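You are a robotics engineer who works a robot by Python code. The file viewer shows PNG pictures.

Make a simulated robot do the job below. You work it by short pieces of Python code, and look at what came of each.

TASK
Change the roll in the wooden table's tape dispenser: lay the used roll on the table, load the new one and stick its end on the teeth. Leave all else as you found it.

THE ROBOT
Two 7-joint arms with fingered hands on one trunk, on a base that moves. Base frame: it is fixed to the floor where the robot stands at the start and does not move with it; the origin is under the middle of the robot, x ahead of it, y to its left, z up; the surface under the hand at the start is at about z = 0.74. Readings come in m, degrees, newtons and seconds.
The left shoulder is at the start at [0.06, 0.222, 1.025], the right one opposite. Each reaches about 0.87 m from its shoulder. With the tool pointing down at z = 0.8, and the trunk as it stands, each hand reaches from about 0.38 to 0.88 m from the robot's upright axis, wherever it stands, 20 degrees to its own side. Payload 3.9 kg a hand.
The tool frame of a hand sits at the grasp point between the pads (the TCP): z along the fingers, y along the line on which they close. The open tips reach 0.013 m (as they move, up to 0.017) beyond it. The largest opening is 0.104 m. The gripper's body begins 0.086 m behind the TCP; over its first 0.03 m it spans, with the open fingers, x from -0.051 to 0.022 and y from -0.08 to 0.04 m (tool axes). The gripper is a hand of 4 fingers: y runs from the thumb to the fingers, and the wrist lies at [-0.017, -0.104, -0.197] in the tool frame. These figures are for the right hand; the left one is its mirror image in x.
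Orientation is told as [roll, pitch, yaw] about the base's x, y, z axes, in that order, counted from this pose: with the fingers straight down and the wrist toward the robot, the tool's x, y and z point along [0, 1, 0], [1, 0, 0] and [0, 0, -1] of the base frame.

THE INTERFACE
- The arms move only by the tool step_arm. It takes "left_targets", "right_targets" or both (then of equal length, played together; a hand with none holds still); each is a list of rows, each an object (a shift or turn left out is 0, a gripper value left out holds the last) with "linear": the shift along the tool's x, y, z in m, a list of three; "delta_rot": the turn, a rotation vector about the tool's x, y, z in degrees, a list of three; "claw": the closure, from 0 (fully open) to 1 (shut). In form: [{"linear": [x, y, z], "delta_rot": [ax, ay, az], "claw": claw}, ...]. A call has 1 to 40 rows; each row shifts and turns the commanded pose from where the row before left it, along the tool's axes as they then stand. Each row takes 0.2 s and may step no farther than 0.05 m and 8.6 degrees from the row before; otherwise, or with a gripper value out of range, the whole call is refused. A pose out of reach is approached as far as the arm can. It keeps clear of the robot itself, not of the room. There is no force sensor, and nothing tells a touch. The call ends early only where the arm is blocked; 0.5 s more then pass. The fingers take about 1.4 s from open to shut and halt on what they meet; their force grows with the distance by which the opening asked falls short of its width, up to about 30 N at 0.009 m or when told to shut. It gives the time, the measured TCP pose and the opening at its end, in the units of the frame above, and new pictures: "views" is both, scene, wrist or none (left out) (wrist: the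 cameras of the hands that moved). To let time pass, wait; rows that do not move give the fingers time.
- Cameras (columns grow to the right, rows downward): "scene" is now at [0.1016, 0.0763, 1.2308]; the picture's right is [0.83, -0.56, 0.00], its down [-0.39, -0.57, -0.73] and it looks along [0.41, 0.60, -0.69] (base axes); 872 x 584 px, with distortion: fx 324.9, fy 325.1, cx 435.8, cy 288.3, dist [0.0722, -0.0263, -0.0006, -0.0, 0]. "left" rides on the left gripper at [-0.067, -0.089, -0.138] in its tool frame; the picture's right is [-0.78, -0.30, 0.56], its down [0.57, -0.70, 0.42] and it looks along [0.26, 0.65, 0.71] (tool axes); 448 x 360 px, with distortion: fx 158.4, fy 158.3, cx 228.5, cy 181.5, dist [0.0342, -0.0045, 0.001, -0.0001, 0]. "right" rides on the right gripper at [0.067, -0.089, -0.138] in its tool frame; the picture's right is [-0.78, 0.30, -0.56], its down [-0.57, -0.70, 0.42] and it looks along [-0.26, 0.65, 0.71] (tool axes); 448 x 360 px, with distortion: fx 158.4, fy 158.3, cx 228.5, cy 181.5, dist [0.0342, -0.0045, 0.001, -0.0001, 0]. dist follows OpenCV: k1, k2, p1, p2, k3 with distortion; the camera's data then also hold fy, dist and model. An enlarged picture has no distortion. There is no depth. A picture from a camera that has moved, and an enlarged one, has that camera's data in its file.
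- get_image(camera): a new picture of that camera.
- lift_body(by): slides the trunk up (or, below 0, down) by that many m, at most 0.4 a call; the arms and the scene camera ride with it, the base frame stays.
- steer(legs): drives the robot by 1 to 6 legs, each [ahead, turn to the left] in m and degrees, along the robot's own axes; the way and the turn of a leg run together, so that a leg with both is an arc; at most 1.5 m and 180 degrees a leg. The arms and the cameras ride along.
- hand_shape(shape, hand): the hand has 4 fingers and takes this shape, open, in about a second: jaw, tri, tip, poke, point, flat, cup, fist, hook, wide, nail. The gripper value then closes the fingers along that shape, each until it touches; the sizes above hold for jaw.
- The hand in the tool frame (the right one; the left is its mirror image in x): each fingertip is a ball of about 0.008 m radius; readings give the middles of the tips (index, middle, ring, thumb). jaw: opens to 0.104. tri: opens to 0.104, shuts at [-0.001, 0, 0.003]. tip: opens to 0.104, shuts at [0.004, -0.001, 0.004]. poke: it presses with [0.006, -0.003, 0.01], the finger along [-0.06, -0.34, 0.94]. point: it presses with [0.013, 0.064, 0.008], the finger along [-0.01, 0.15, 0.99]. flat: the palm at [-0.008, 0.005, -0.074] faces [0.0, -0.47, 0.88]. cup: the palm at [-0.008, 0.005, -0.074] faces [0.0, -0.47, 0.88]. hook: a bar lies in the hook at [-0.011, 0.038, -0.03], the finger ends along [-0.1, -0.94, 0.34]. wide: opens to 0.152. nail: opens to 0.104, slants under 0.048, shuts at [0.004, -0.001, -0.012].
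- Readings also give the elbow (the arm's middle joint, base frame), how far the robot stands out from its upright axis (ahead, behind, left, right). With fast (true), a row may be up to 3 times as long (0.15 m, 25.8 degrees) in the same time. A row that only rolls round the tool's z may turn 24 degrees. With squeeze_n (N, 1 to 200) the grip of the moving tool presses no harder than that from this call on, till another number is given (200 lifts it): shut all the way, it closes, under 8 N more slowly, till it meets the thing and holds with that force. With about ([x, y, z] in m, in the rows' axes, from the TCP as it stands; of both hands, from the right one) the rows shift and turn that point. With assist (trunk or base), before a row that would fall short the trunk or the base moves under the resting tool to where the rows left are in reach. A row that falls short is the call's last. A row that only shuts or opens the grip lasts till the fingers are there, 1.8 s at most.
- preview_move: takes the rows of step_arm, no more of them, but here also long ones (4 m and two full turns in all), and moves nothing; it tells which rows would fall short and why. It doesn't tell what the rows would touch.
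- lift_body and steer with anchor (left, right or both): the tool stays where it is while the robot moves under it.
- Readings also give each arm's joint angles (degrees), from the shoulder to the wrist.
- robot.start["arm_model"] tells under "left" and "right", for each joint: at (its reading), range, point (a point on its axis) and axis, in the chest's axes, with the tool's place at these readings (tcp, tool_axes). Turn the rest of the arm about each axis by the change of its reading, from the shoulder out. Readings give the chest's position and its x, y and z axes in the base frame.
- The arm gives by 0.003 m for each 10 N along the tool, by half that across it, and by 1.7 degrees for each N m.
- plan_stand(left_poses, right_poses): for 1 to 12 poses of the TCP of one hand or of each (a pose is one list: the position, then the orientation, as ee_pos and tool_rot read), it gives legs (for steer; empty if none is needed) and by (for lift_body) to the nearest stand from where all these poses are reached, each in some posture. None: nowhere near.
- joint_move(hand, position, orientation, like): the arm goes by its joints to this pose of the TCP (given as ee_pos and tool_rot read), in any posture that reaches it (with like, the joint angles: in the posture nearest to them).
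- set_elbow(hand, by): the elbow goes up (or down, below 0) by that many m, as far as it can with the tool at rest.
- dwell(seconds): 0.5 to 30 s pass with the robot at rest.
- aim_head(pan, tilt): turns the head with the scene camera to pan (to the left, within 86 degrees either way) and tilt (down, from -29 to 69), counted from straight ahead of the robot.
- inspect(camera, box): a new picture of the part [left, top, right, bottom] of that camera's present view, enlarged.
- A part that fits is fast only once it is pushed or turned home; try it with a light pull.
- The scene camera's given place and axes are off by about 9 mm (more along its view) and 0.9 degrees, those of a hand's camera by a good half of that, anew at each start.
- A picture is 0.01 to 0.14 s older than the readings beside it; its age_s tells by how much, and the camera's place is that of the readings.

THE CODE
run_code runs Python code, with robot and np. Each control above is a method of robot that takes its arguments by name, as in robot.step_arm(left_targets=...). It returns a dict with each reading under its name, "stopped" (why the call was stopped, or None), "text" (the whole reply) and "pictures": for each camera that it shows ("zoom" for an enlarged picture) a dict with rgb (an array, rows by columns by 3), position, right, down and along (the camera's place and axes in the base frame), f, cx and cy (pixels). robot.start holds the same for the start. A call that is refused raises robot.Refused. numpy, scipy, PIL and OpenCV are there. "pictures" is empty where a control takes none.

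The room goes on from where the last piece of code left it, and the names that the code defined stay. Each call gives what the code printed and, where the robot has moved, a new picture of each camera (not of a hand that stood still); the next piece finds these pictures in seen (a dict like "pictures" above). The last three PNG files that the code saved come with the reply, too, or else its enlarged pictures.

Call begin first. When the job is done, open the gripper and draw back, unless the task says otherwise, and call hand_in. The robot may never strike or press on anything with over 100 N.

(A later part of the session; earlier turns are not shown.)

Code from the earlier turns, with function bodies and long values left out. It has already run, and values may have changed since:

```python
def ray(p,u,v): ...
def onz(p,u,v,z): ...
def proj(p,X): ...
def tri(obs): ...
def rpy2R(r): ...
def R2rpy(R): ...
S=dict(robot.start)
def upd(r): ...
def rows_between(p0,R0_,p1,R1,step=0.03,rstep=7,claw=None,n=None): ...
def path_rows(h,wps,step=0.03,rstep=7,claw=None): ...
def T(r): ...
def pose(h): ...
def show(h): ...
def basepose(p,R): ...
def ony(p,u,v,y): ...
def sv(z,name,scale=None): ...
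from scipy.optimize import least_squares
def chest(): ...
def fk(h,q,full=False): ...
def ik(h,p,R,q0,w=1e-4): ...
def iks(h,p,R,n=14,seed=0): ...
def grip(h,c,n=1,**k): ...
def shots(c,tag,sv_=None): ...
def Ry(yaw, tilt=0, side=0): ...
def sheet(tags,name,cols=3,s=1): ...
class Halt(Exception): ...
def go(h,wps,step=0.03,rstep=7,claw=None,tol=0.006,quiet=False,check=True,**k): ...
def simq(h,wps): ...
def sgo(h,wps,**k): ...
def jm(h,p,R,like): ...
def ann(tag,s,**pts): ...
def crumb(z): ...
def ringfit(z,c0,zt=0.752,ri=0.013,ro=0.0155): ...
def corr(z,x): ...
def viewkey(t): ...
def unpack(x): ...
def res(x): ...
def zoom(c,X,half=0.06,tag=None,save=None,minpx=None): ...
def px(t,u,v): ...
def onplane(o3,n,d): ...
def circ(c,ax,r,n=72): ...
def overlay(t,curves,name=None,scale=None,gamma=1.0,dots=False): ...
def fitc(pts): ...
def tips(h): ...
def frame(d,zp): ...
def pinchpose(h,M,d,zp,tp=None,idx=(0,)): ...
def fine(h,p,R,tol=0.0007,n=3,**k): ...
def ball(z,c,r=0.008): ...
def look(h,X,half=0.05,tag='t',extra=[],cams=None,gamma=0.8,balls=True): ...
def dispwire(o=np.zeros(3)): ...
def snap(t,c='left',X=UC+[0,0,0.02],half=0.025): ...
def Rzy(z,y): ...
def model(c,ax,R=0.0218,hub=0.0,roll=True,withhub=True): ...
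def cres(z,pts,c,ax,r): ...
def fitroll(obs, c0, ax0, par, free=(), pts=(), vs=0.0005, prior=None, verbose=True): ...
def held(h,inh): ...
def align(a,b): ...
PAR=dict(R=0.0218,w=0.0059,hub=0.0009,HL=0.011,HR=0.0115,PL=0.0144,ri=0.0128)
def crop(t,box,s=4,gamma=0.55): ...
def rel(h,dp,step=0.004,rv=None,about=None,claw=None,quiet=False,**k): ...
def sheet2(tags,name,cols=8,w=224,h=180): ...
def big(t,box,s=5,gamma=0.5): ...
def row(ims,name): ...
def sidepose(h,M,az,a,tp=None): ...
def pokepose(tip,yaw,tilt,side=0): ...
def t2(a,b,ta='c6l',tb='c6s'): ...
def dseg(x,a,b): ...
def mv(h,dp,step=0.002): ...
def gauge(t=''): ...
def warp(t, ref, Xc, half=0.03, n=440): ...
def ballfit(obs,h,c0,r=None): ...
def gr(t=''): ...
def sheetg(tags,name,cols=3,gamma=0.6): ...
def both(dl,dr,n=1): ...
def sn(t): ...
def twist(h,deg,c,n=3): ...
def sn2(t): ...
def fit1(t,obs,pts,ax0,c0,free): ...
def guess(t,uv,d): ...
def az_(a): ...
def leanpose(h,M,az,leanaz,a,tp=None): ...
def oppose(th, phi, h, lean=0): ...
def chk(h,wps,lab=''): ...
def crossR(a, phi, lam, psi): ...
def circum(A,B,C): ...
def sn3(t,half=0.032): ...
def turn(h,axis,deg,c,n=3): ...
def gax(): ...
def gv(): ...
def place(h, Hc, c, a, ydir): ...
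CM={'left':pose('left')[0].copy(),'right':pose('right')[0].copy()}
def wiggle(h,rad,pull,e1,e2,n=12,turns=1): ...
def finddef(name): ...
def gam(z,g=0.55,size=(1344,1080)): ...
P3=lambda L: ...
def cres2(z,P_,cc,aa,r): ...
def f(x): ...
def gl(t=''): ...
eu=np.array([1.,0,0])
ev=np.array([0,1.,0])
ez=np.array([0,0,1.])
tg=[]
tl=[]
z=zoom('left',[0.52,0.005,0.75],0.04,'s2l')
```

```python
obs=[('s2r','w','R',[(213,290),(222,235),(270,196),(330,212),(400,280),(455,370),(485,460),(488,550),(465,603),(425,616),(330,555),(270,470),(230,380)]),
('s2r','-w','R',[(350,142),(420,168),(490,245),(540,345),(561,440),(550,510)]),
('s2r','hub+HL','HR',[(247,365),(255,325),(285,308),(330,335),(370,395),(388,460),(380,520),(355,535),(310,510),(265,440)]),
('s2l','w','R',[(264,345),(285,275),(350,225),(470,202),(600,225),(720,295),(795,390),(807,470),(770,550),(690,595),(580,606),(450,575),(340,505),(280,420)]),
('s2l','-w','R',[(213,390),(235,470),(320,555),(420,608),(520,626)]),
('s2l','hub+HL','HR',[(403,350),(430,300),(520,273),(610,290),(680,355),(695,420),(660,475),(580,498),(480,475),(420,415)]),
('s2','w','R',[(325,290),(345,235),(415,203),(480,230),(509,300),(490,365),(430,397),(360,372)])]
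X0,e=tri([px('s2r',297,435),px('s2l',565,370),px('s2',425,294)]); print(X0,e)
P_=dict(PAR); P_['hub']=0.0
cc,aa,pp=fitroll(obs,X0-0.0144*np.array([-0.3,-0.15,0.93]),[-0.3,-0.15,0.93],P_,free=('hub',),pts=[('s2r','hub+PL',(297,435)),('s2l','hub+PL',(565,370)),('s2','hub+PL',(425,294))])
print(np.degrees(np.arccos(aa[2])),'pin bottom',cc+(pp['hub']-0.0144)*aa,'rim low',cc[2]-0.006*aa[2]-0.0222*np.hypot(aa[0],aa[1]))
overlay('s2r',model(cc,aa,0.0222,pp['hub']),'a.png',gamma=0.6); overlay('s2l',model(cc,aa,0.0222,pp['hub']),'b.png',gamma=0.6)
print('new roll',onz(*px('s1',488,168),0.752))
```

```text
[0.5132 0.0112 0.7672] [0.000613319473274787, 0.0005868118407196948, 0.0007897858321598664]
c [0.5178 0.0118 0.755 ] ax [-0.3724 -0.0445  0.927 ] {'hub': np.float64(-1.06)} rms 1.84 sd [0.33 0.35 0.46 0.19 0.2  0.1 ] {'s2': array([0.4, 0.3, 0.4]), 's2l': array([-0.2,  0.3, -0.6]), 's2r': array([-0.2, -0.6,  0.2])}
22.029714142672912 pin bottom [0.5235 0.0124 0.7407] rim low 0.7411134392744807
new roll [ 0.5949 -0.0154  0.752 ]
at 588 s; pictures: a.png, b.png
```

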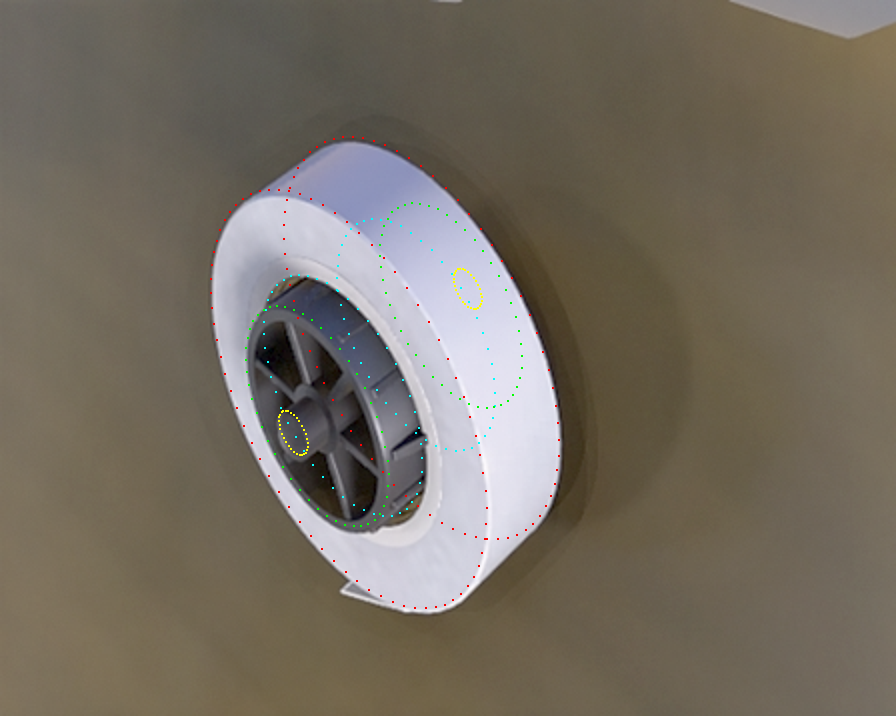

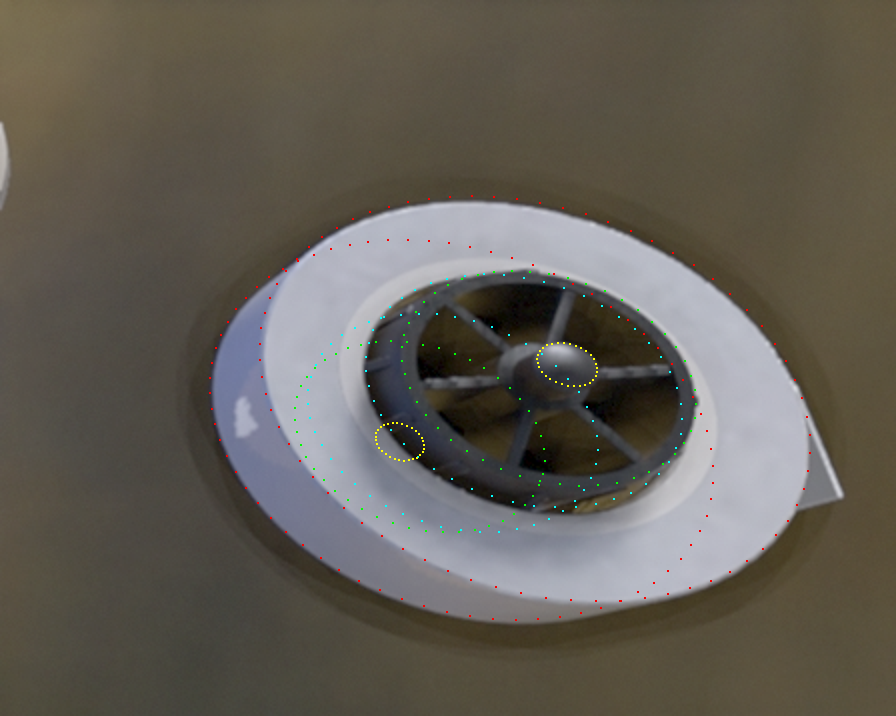

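```python
cU,aU=cc-np.array([0,0,0.0007]),aa
for cl in (0.74,0.77):
    grip('left',cl,1,squeeze_n=20); p,R=pose('left'); tt=np.array([R.T@(t-p) for t in tips('left')])[[0,1,3]]; print(cl,S['left_finger_gap'],tt)
def tripod(h):
    p,R=pose(h); tt=np.array([R.T@(t-p) for t in tips(h)])[[0,1,3]]; rr=np.array([0.0075,0.0075,0.0085])
    n=np.array([0,0,1.])
    for i in range(4):
        q=tt+rr[:,None]*n; n=np.cross(q[1]-q[0],q[2]-q[0]); n/=np.linalg.norm(n); n*=np.sign(n[2])
    def f(x):
        cen=np.array([x[0],x[1],0]); cen[2]=q[0][2]-(n[0]*(cen[0]-q[0][0])+n[1]*(cen[1]-q[0][1]))/n[2]
        return np.linalg.norm(q-cen,axis=1)-(rr-0.0075)-x[2],cen
    s=least_squares(lambda x:f(x)[0]*1e3,[0,0,0.02]); return f(s.x)[1],-n,s.x[2]
print(tripod('left'))
cf,nf,rf=tripod('left'); HP=(cf,nf)
for yaw in(-90,-70,-50):
    p1,R1=place('left',HP,cU+0.006*aU+0.02*aU,aU,az_(yaw)); p2,R2=place('left',HP,np.array([0.5235,0.0124,0.7604]),ez,az_(yaw))
    print(yaw,p1,R2rpy(R1)); chk('left',[(p1+[0,0,0.04],R1),(p1,R1)]); chk('left',[(p1+[0,0,0.04],R1),(p1,R1),(p2,R2)])
```

```text
0.74 0.0268 [[-0.0086  0.0208  0.0035]
 [ 0.0114  0.0214  0.0031]
 [-0.0005 -0.0217  0.0026]]
0.77 0.0242 [[-0.009   0.0204  0.0039]
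 [ 0.0107  0.0199  0.0035]
 [ 0.0004 -0.0187  0.0029]]
(array([0.0006, 0.0026, 0.0113]), array([-0.0204, -0.0049, -0.9998]), np.float64(0.02020860101894235))
-90 [0.5035 0.0126 0.7889] [ 20.7428   2.6272 -88.9437]
 left [ 32.  38. -72. 133.  23. -66.  -3.] err 0.0 elb [0.38 0.44 0.93] maxflex 137.0 min|q6| 66.0
 left [ 36.  37. -61. 122.  58. -64. -12.] err 0.0 elb [0.4  0.44 0.94] maxflex 137.0 min|q6| 64.0
-70 [0.5028 0.0124 0.7886] [ 20.3959  -4.3049 -71.6994]
 left [ 25.  36. -74. 133.   3. -66.  15.] err 0.0 elb [0.34 0.44 0.9 ] maxflex 138.0 min|q6| 66.0
 left [ 30.  36. -63. 126.  37. -65.  12.] err 0.0 elb [0.37 0.44 0.92] maxflex 138.0 min|q6| 65.0
-50 [0.5022 0.0119 0.7883] [ 17.897  -10.9477 -53.7556]
 left [ 19.  32. -76. 130. -16. -70.  33.] err 0.0 elb [0.31 0.43 0.88] maxflex 135.0 min|q6| 70.0
 left [ 23.  30. -64. 127.  17. -72.  31.] err 0.0 elb [0.34 0.42 0.89] maxflex 135.0 min|q6| 70.0
at 590 s; pictures: scene, left
```

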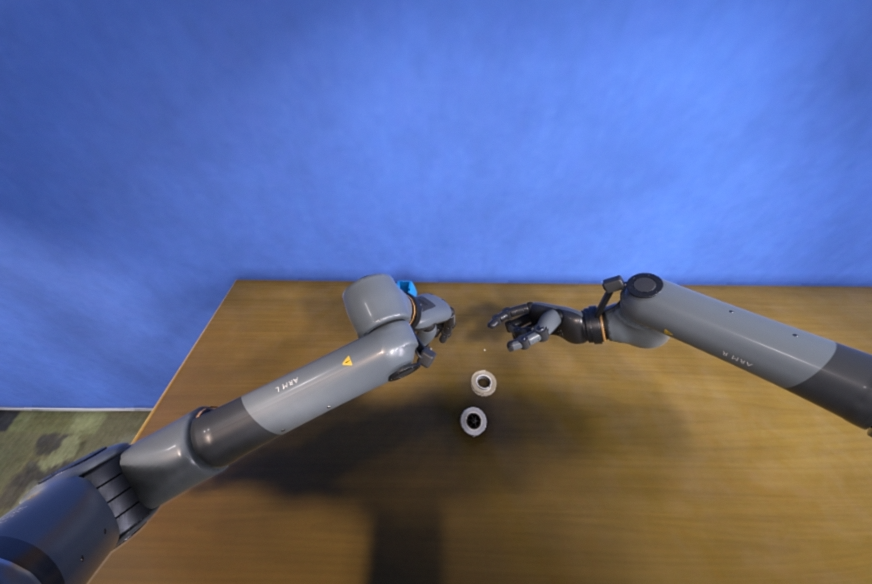

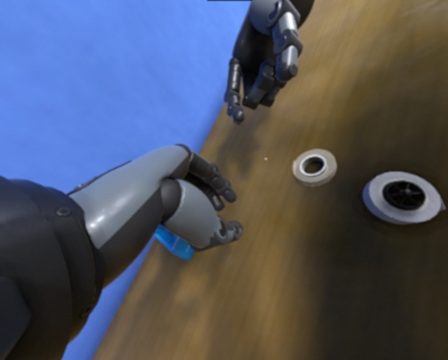

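```python
grip('left',0.765,1)
cf,nf,rf=tripod('left'); print(cf,nf,rf); HP=(np.array([0.0006,0.0026,0.0113]),np.array([-0.0204,-0.0049,-0.9998]))
p1,R1=place('left',HP,cU+0.006*aU+0.016*aU,aU,az_(-55))
pL,RL=pose('left')
w=[(np.array([0.60,0.07,0.83]),RL),(p1+0.03*aU,R1),(p1,R1)]; chk('left',w); go('left',w,step=0.02); fine('left',p1,R1)
X=cU+0.01*aU
look('left',X,0.04,'u0',extra=model(cU,aU,0.0222,0),cams=['left','right','scene'],gamma=0.65)
```

```text
[0.0005 0.0017 0.0115] [-0.0207 -0.0142 -0.9997] 0.021007273745485562
 left [ 21.  34. -76. 131. -11. -68.  30.] err 0.0 elb [0.32 0.43 0.89] maxflex 135.0 min|q6| 68.0
left pos [0.5042 0.0126 0.7856] rpy [ 18.6  -9.2 -58.1] gap 0.0244 q [21.3, 33.6, -76.5, 130.6, -11.1, -68.3, 30.2] elbow [0.3219 0.433  0.887 ] t 593.0
left pos [0.5037 0.0117 0.7855] rpy [ 18.7  -9.4 -58.7] gap 0.0244 q [21.3, 33.8, -76.6, 130.5, -11.0, -67.8, 30.0] elbow [0.3243 0.4353 0.8904] t 594.5
at 595 s; pictures: scene, left, a.png, b.png, c.png
```

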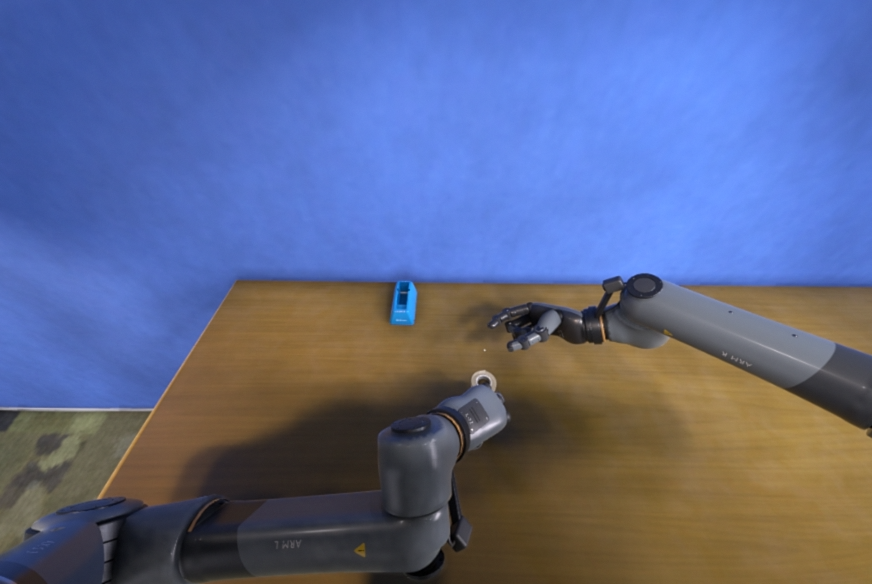

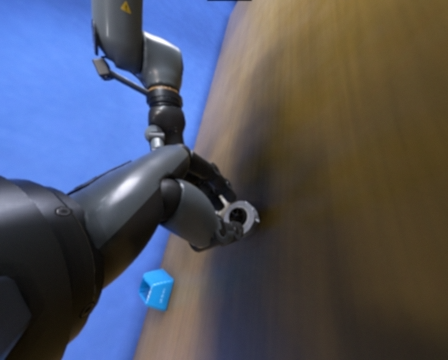

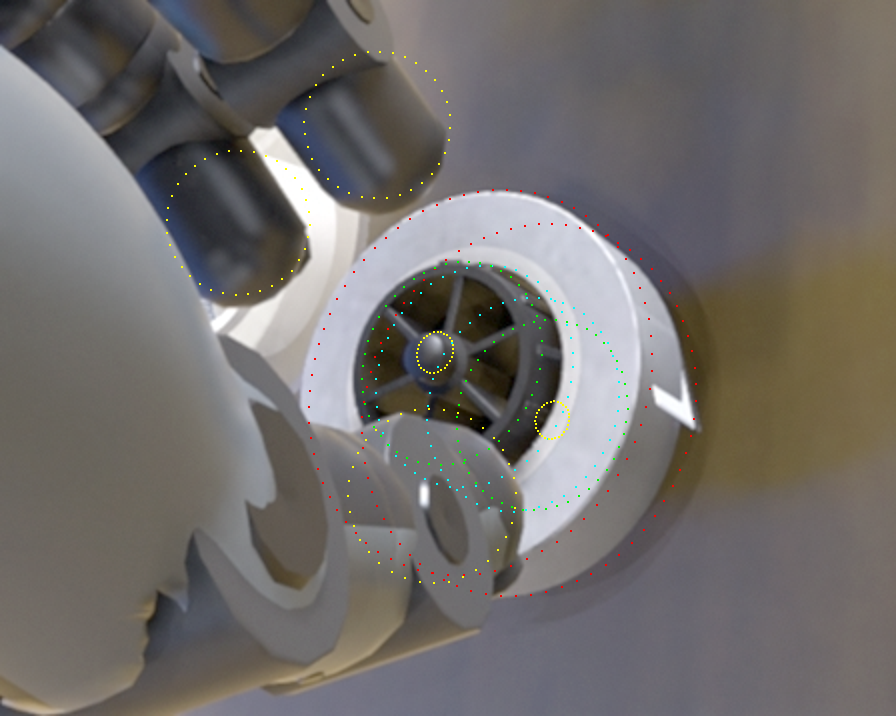

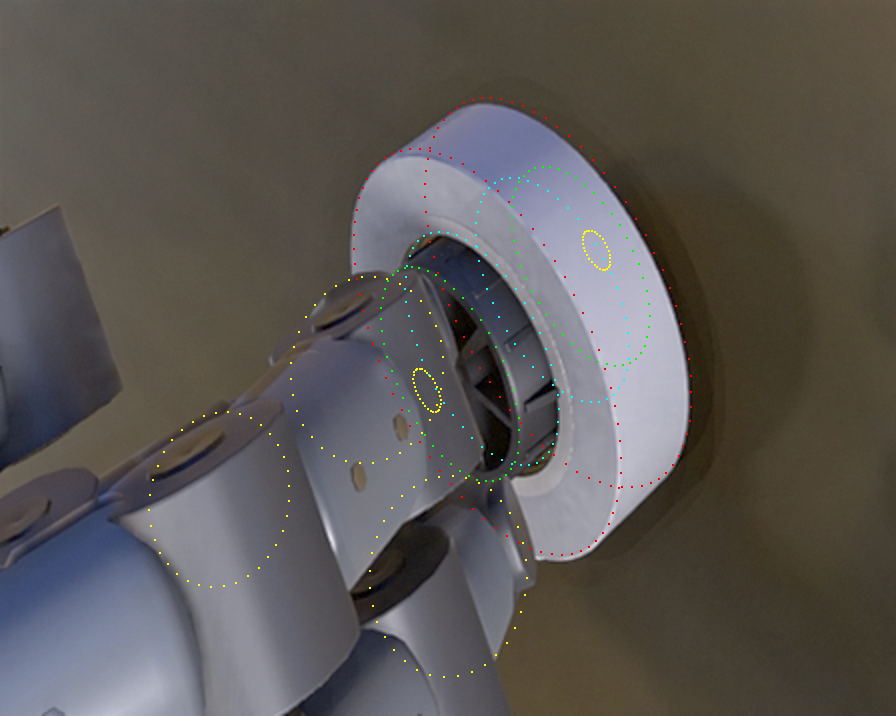

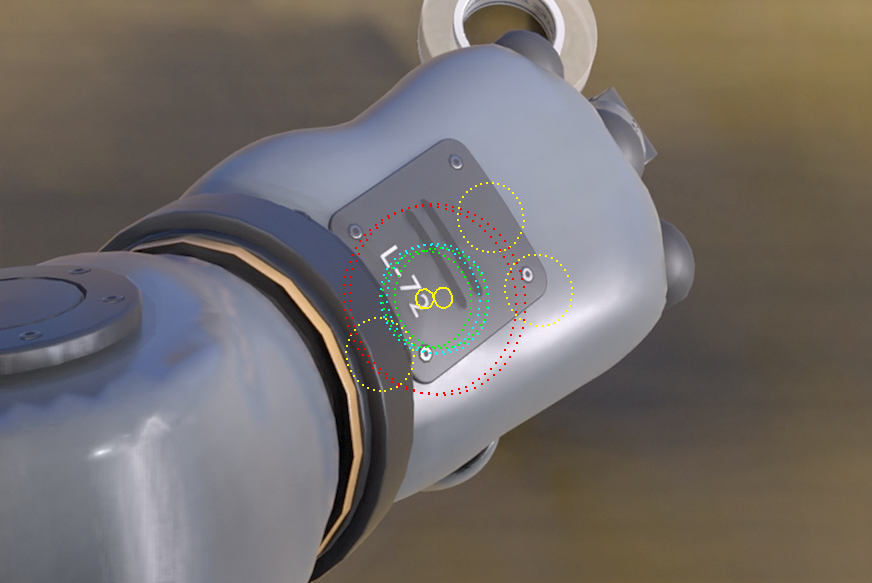

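```python
rel('left',-aU*0.012,step=0.003)
CM['left']=pose('left')[0].copy()
tg=[];tl=[]; X=cU+0.004*aU
sn3('u1',0.036)
mv('left',-aU*0.002); gl(); sn3('u2',0.036)
mv('left',-aU*0.0015); gl(); sn3('u3',0.036)
sheetg(tg+tl,'a.png',cols=3)
```

```text
left pos [0.5081 0.0117 0.7733] rpy [ 18.7  -9.4 -58.7] gap 0.0244 q [20.9, 34.1, -76.5, 128.6, -11.3, -65.5, 30.3] elbow [0.3229 0.4381 0.8873] t 595.7
 give [-0.2 -0.1  0.4] z 0.7710 gap 0.0245 tips z [0.7678 0.7744 0.7645]
 give [-0.3 -0.7  0.5] z 0.7696 gap 0.0245 tips z [0.7664 0.773  0.7631]
at 597 s; pictures: scene, left, a.png
```

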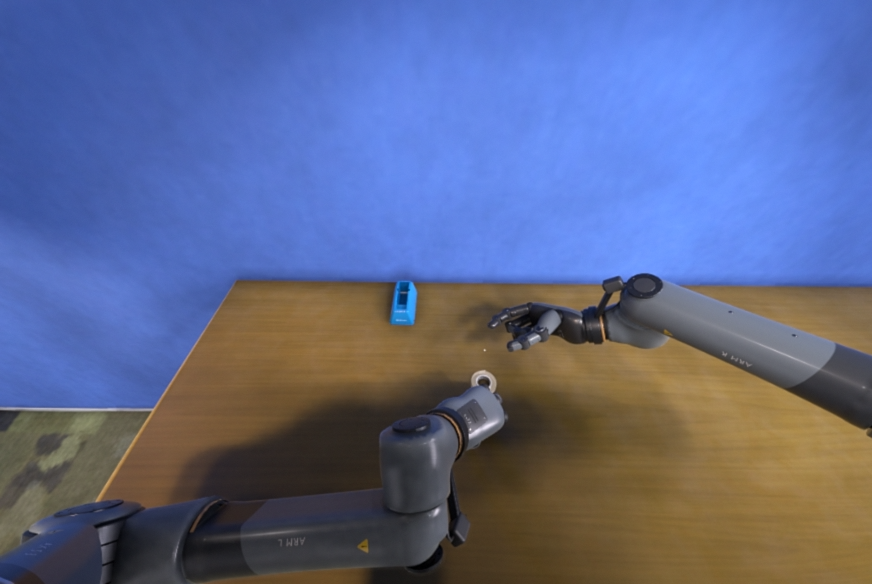

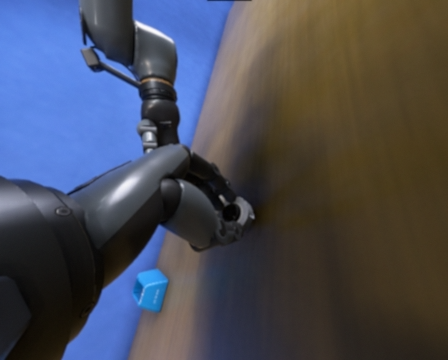

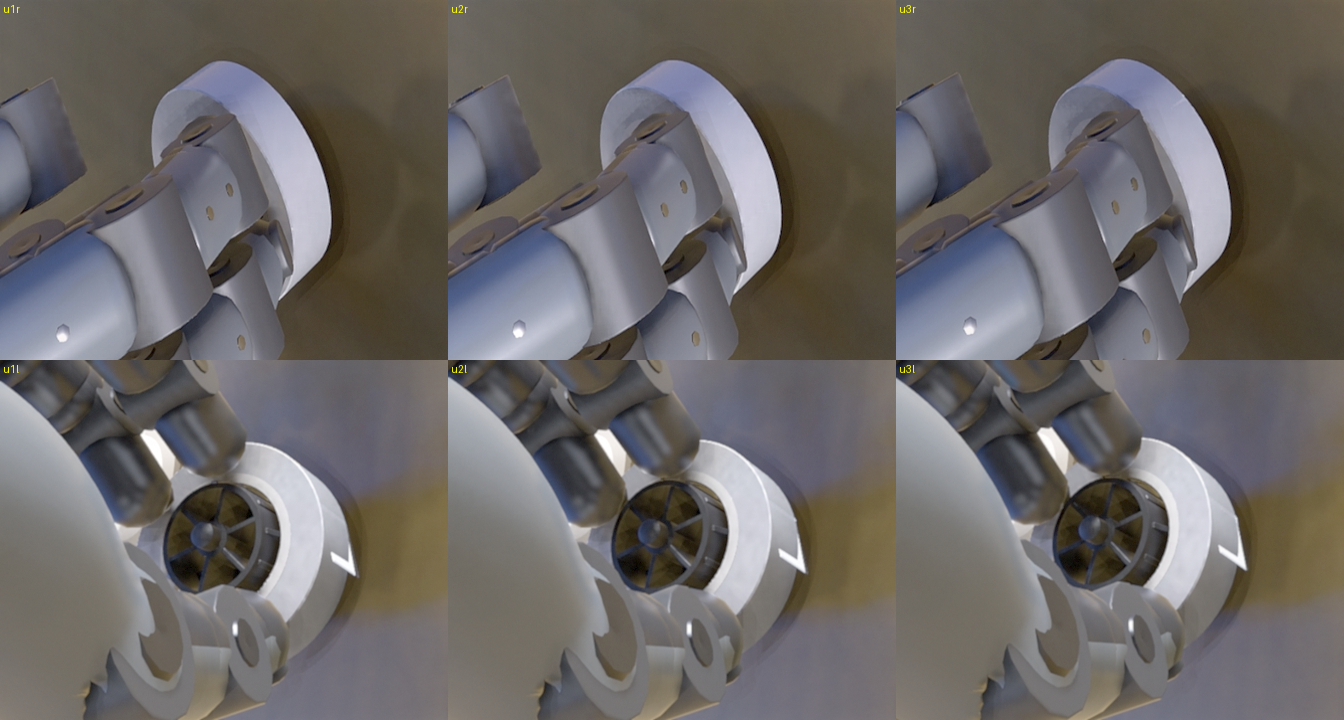

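```python
tg=[];tl=[]
mv('left',-aU*0.0015); gl(); sn3('u4',0.036)
grip('left',1.0,1,squeeze_n=3); gl(); sn3('u5',0.036)
mv('left',-ez*0.001); gl(); sn3('u6',0.036)
sheetg(tg+tl,'a.png',cols=3)
c,ax=held('left',HP); print(c,ax)
overlay('u6l',model(c-0.006*ax,ax,0.0222,0),'b.png',gamma=0.6)
```

```text
give [-0.2 -0.6 -1. ] z 0.7697 gap 0.0225 tips z [0.7665 0.7731 0.7632]
 give [-0.2 -0.5 -2.4] z 0.7711 gap 0.0159 tips z [0.7668 0.774  0.7662]
 give [ 0.7 -0.  -3.2] z 0.7709 gap 0.0169 tips z [0.7676 0.7741 0.7654]
[0.5151 0.0104 0.761 ] [-0.3745 -0.0378  0.9265]
at 599 s; pictures: scene, left, a.png, b.png
```

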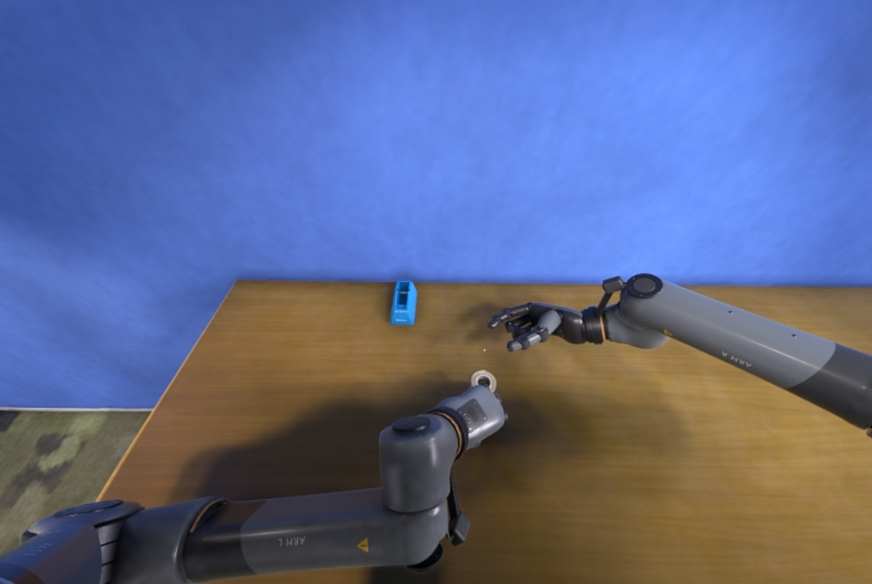

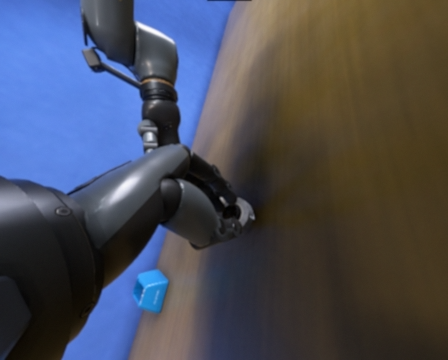

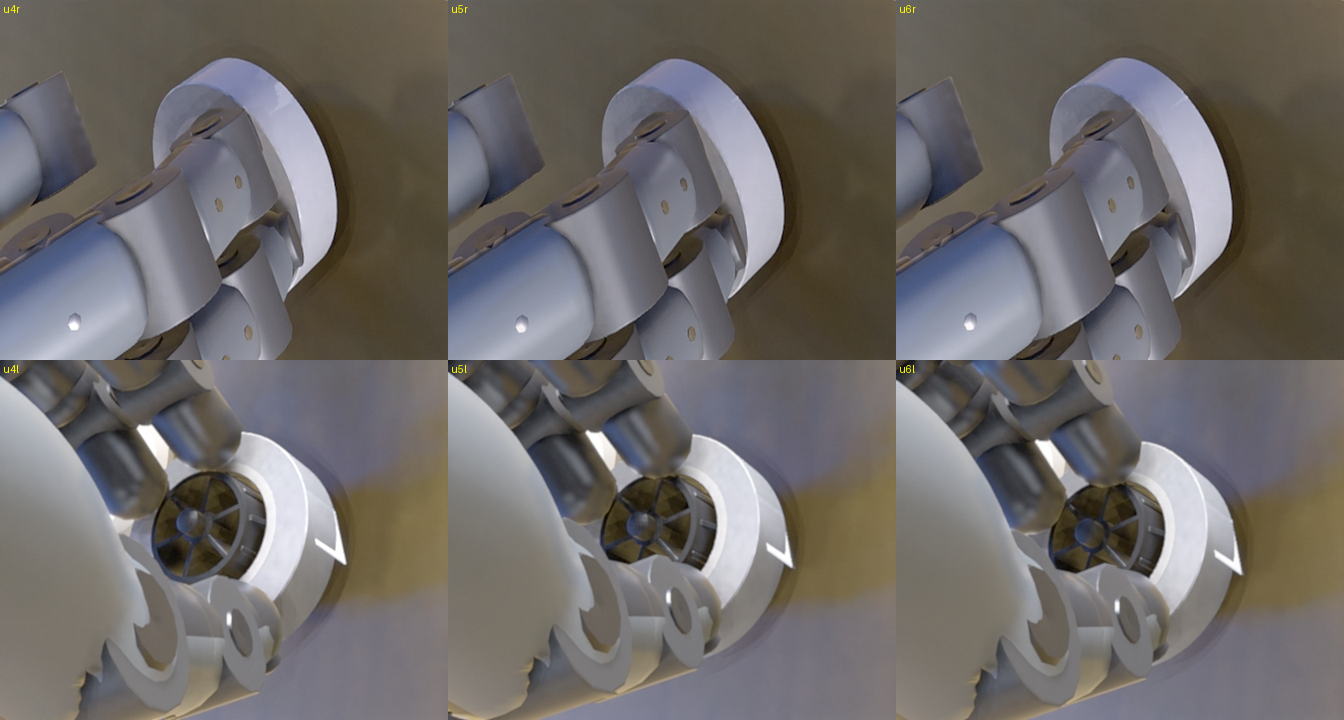

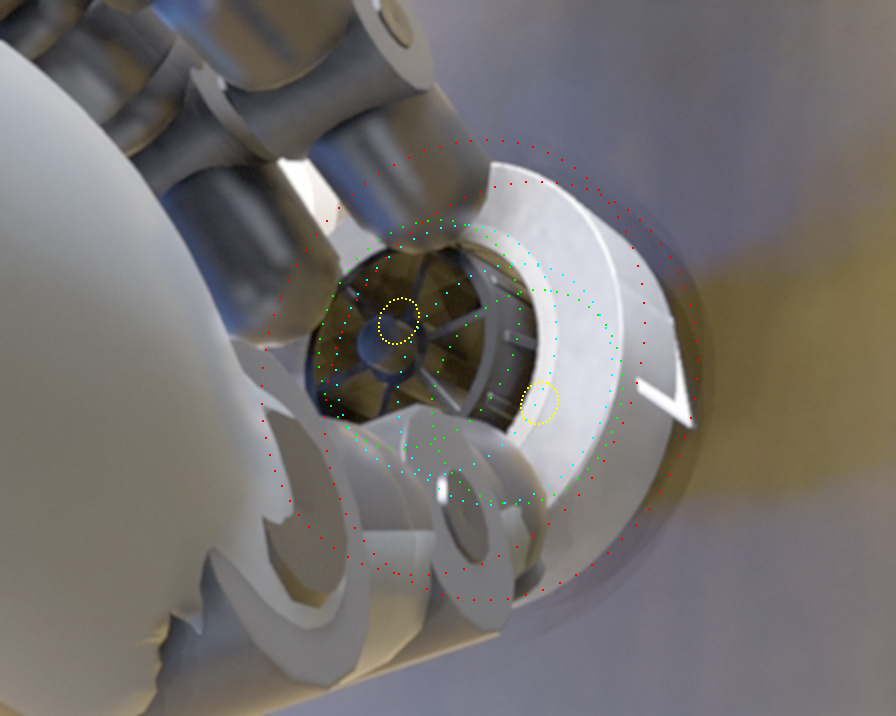

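```python
tg=[];tl=[]
mv('left',ez*0.003); gl()
grip('left',0.775,1,squeeze_n=20); gl()
z=zoom('left',X,0.03,'u7l'); 
p,R=pose('left'); print([np.round(R.T@(t-p),4) for t in tips('left')])
c,ax=held('left',HP)
overlay('u7l',[(ball(z,t),(255,255,0)) for t in tips('left')[[0,1,3]]],'b.png',gamma=0.6)
z=zoom('right',X,0.036,'u7r'); overlay('u7r',[],'a.png',gamma=0.6)
```

```text
give [-0.5  0.5 -0.9] z 0.7716 gap 0.0168 tips z [0.7682 0.7747 0.7662]
 give [-0.4  0.2 -1.4] z 0.7721 gap 0.0241 tips z [0.769  0.7743 0.7665]
[array([-0.0083,  0.0202,  0.004 ]), array([0.0103, 0.0208, 0.0047]), array([ 0.0304, -0.0059, -0.059 ]), array([-0.0006, -0.0203,  0.0023])]
at 601 s; pictures: scene, left, b.png, a.png
```

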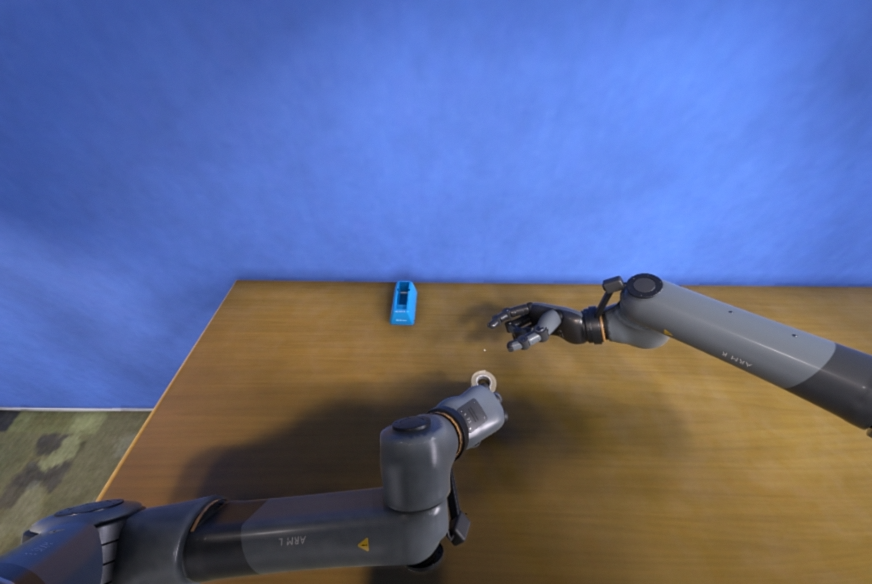

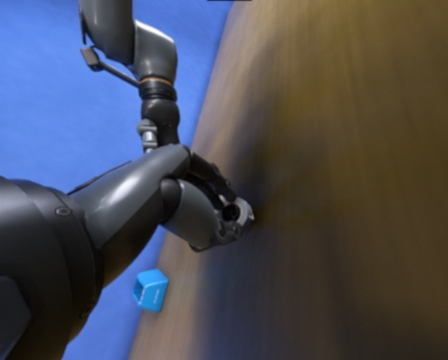

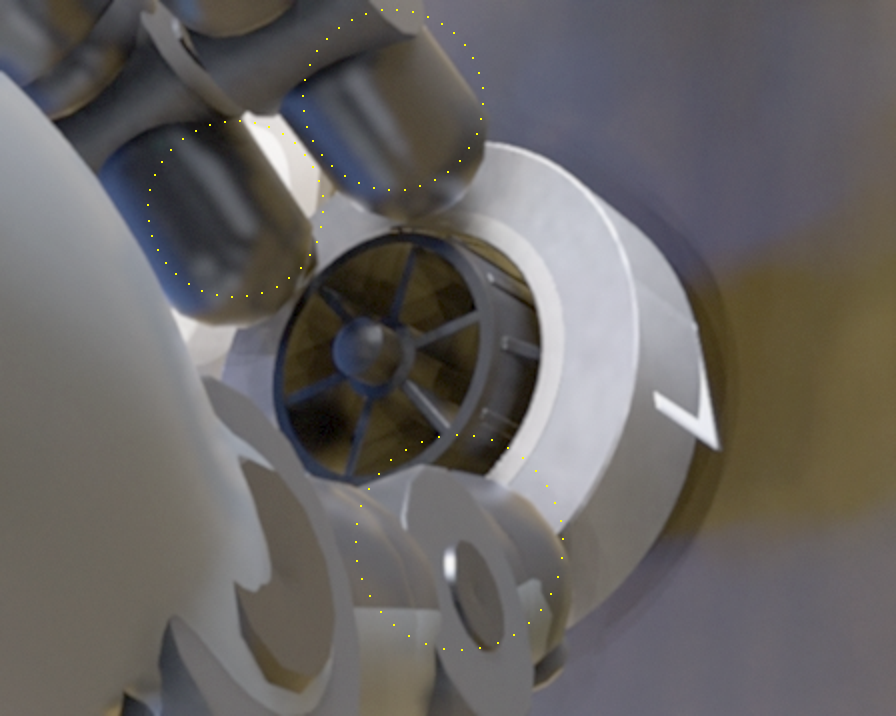

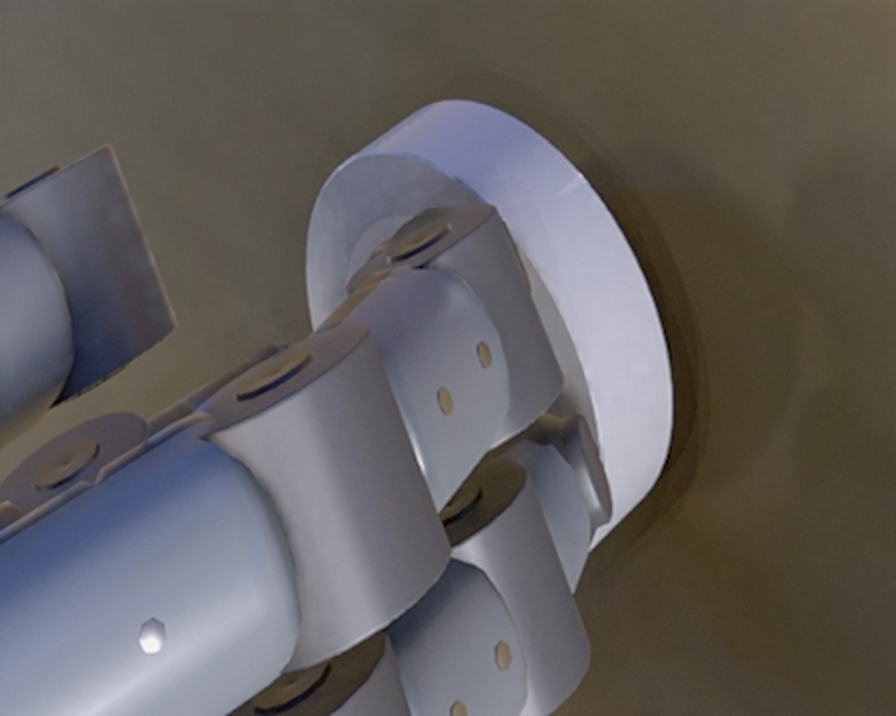

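```python
tg=[];tl=[]
mv('left',-aU*0.0035); gl()
c,ax=held('left',HP); pin=c-ax*0.0204; print(c,ax,pin)
rv=np.cross(ax,ez); ang=np.degrees(np.arcsin(np.linalg.norm(rv)))
X=np.array([pin[0],pin[1],0.758])
turn('left',rv,ang/2,pin,n=5); gl(); sn3('v1',0.036)
turn('left',rv,ang/2,pin,n=5); gl(); sn3('v2',0.036)
print(held('left',HP)); show('left')
sheetg(tg+tl,'a.png',cols=2)
```

```text
give [-0.3 -0.1 -2.1] z 0.7695 gap 0.0257 tips z [0.7658 0.7718 0.7642]
[0.5174 0.0107 0.7596] [-0.3749 -0.0407  0.9262] [0.5251 0.0115 0.7407]
 give [ 0.9 -0.5 -2.3] z 0.7717 gap 0.0232 tips z [0.768  0.7722 0.7687]
 give [-1.   0.6 -3.3] z 0.7738 gap 0.0239 tips z [0.7715 0.771  0.7714]
(array([0.5258, 0.0108, 0.7625]), array([-0.0061,  0.004 ,  1.    ]))
left pos [0.5241 0.0128 0.7738] rpy [ -1.   -0.1 -57.1] gap 0.0239 q [27.1, 33.8, -64.6, 127.0, 24.4, -67.8, 26.3] elbow [0.3575 0.4304 0.9083] t 604.4
at 604 s; pictures: scene, left, a.png
```

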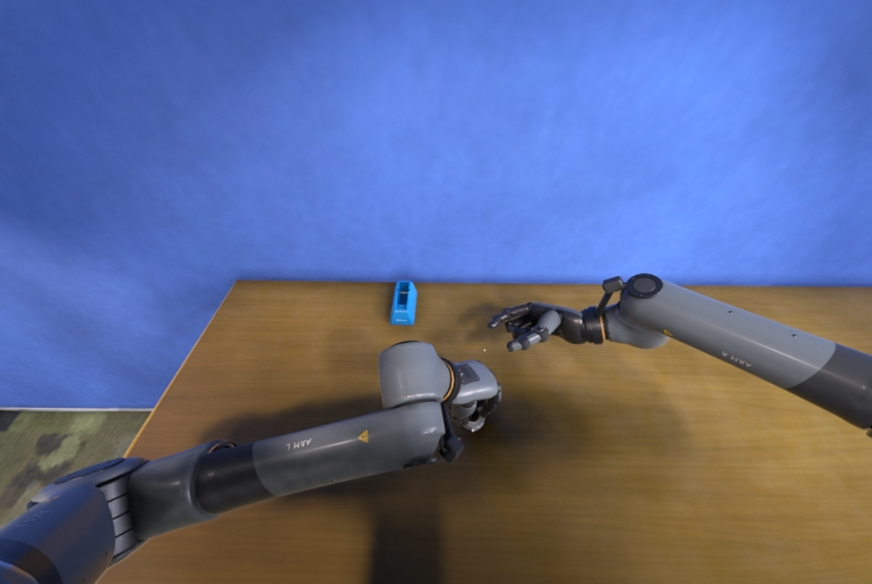

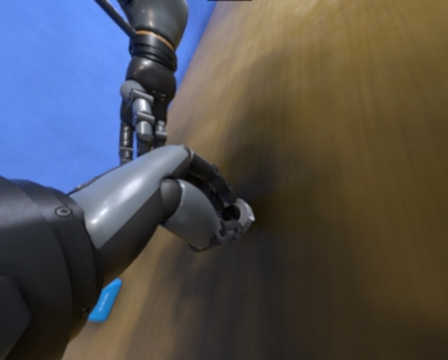

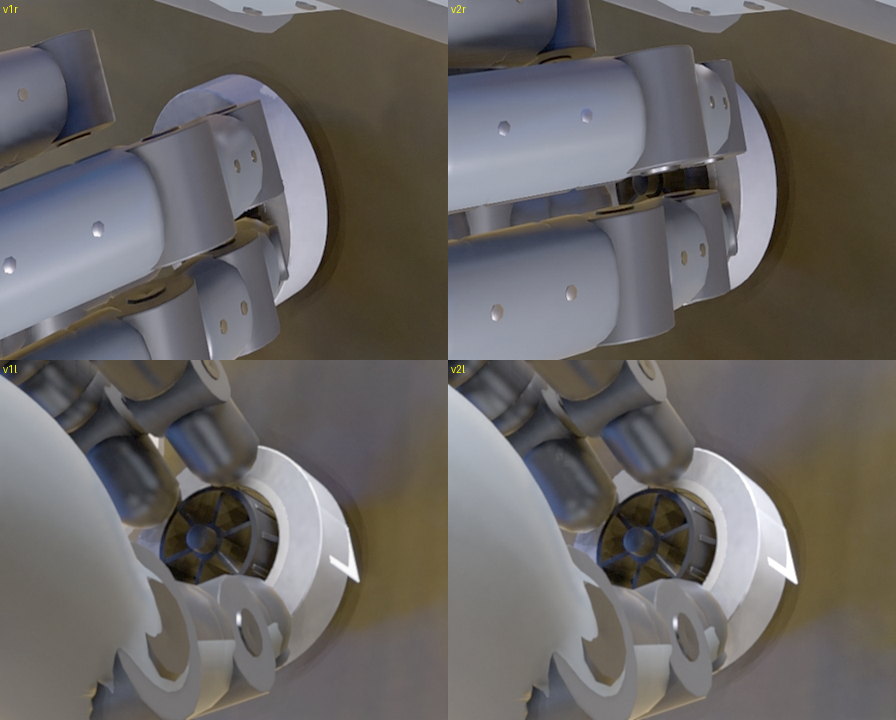

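```python
tg=[];tl=[]
for i in range(4):
    mv('left',-ez*0.002); gl(i)
    if i%2==1: sn3('w%d'%i,0.036)
sheetg(['v2r']+tg+['v2l']+tl,'a.png',cols=3)
```

```text
0 give [-1.2  0.9 -5.3] z 0.7738 gap 0.0236 tips z [0.7714 0.7709 0.7714]
1 give [ 0.4  1.3 -7.5] z 0.7740 gap 0.0185 tips z [0.7703 0.7708 0.7703]
2 give [ 0.1  1.6 -9.4] z 0.7739 gap 0.0181 tips z [0.7709 0.771  0.7701]
3 give [  0.2   1.7 -11.3] z 0.7738 gap 0.0186 tips z [0.7708 0.7709 0.77  ]
at 607 s; pictures: scene, left, a.png
```

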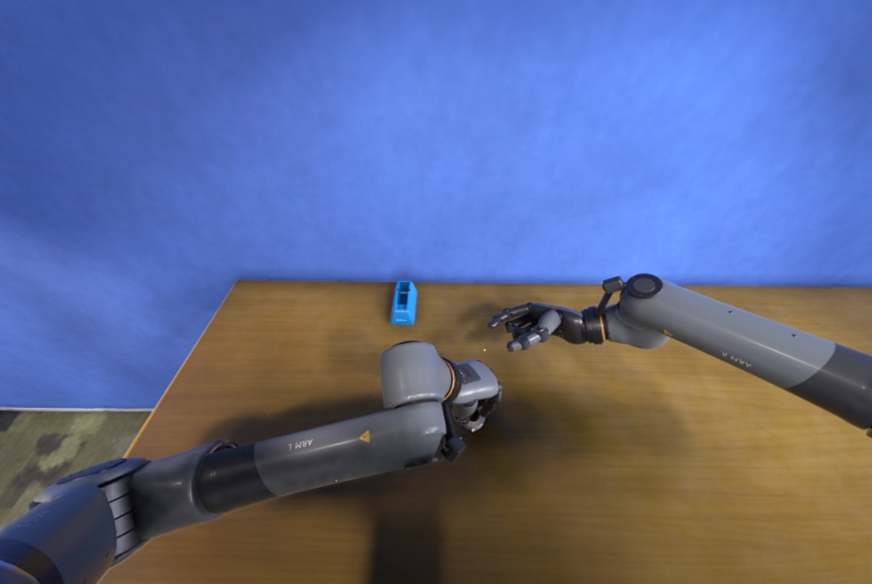

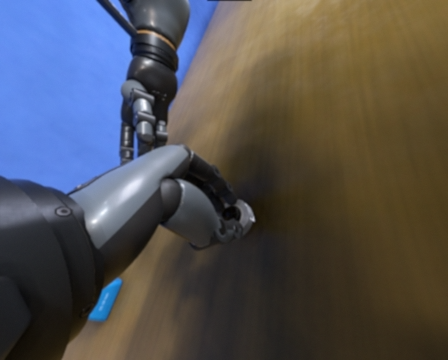

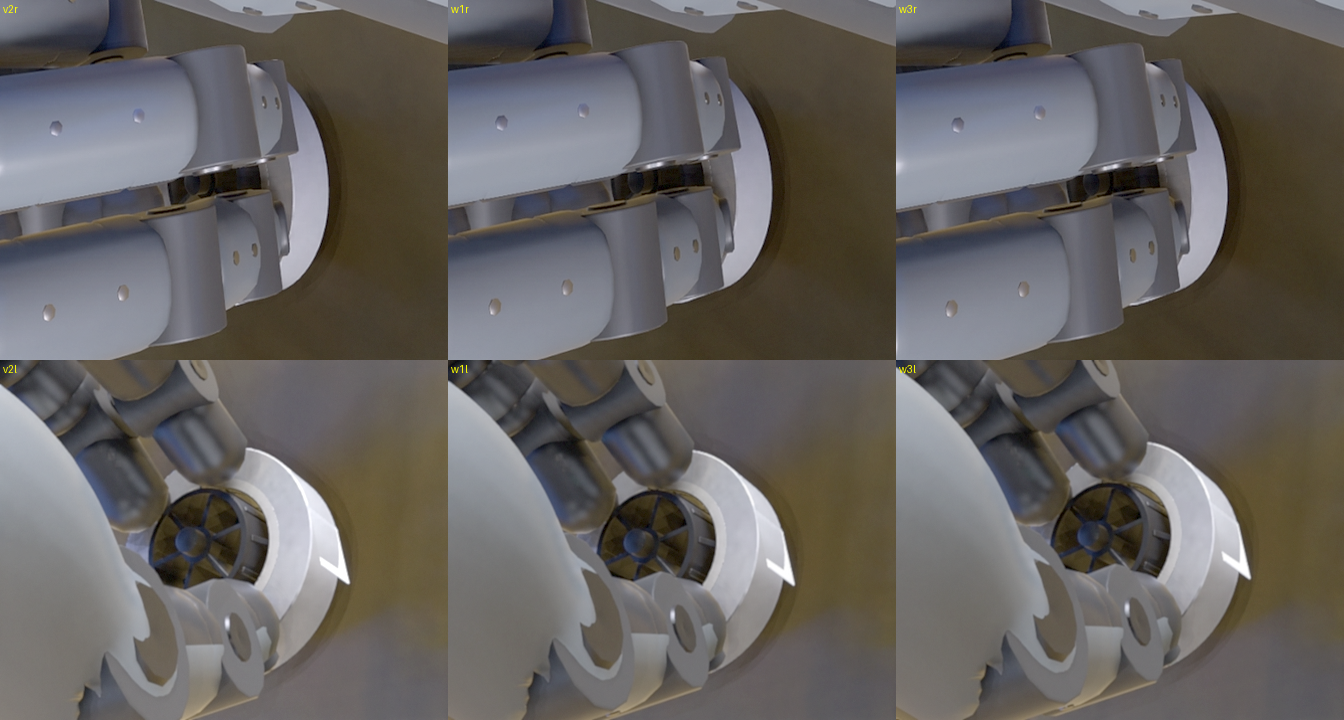

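```python
p,R=pose('left'); print([np.round(R.T@(t-p),4) for t in tips('left')]); show('left')
z=zoom('left',X,0.03,'w4l'); overlay('w4l',[(ball(z,t),(255,255,0)) for t in tips('left')[[0,1,3]]],'b.png',gamma=0.6)
z=zoom('scene',X,0.03,'w4s',minpx=25); overlay('w4s',[(ball(z,t),(255,255,0)) for t in tips('left')[[0,1,3]]],'a.png',gamma=0.6)
```

```text
[array([-0.0077,  0.0159,  0.0032]), array([0.011 , 0.0171, 0.0028]), array([ 0.0304, -0.0064, -0.0554]), array([ 0.0004, -0.0187,  0.0037])]
left pos [0.523  0.0117 0.7738] rpy [ -0.9  -0.3 -56.7] gap 0.0186 q [27.0, 33.5, -64.7, 126.6, 23.9, -67.8, 26.6] elbow [0.3566 0.4307 0.9024] t 606.7
at 607 s; pictures: b.png, a.png
```

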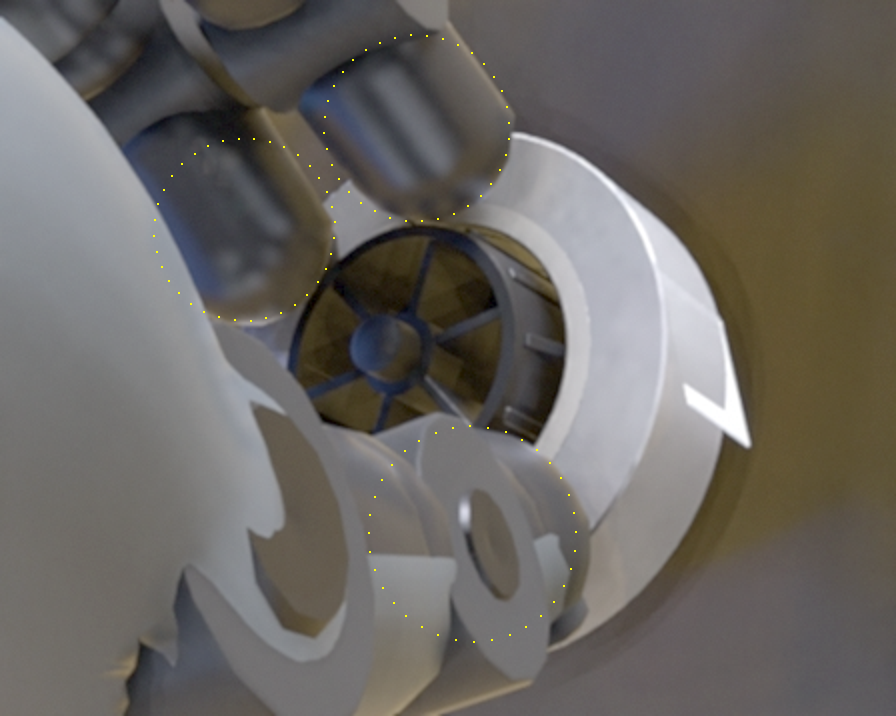

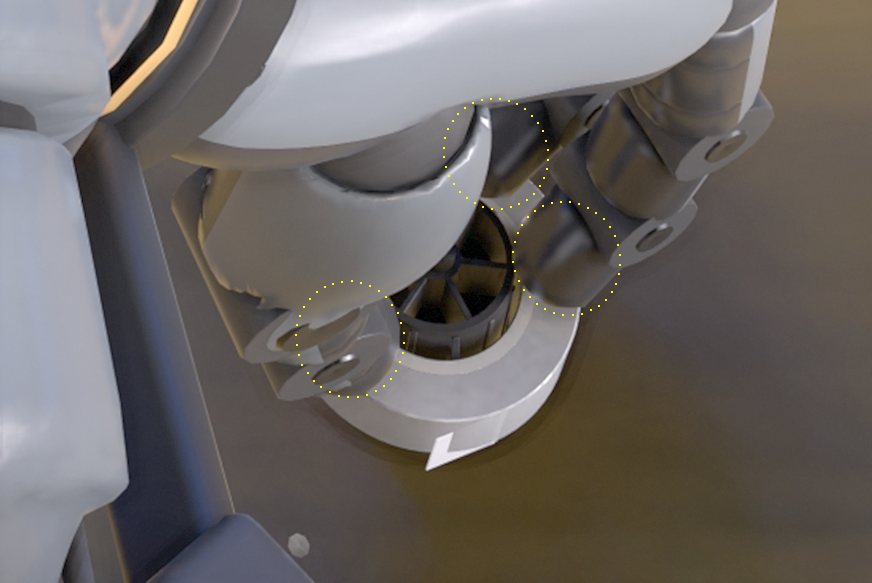

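```python
tg=[];tl=[]
grip('left',0.75,1); gl('open')
for i in range(2):
    mv('left',-ez*0.002); gl(i)
    sn3('x%d'%i,0.036)
zoom('scene',X,0.03,'x1s',minpx=25)
sheetg(tg+['w4s']+tl+['x1s'],'a.png',cols=3)
```

```text
open give [ -1.2   1.8 -10.4] z 0.7729 gap 0.0257 tips z [0.7689 0.7705 0.7705]
0 give [ -1.1   0.2 -10.9] z 0.7714 gap 0.028 tips z [0.7675 0.7688 0.769 ]
1 give [ -1.4   1.9 -13.3] z 0.7718 gap 0.0276 tips z [0.7692 0.7707 0.7694]
at 609 s; pictures: scene, left, a.png
```

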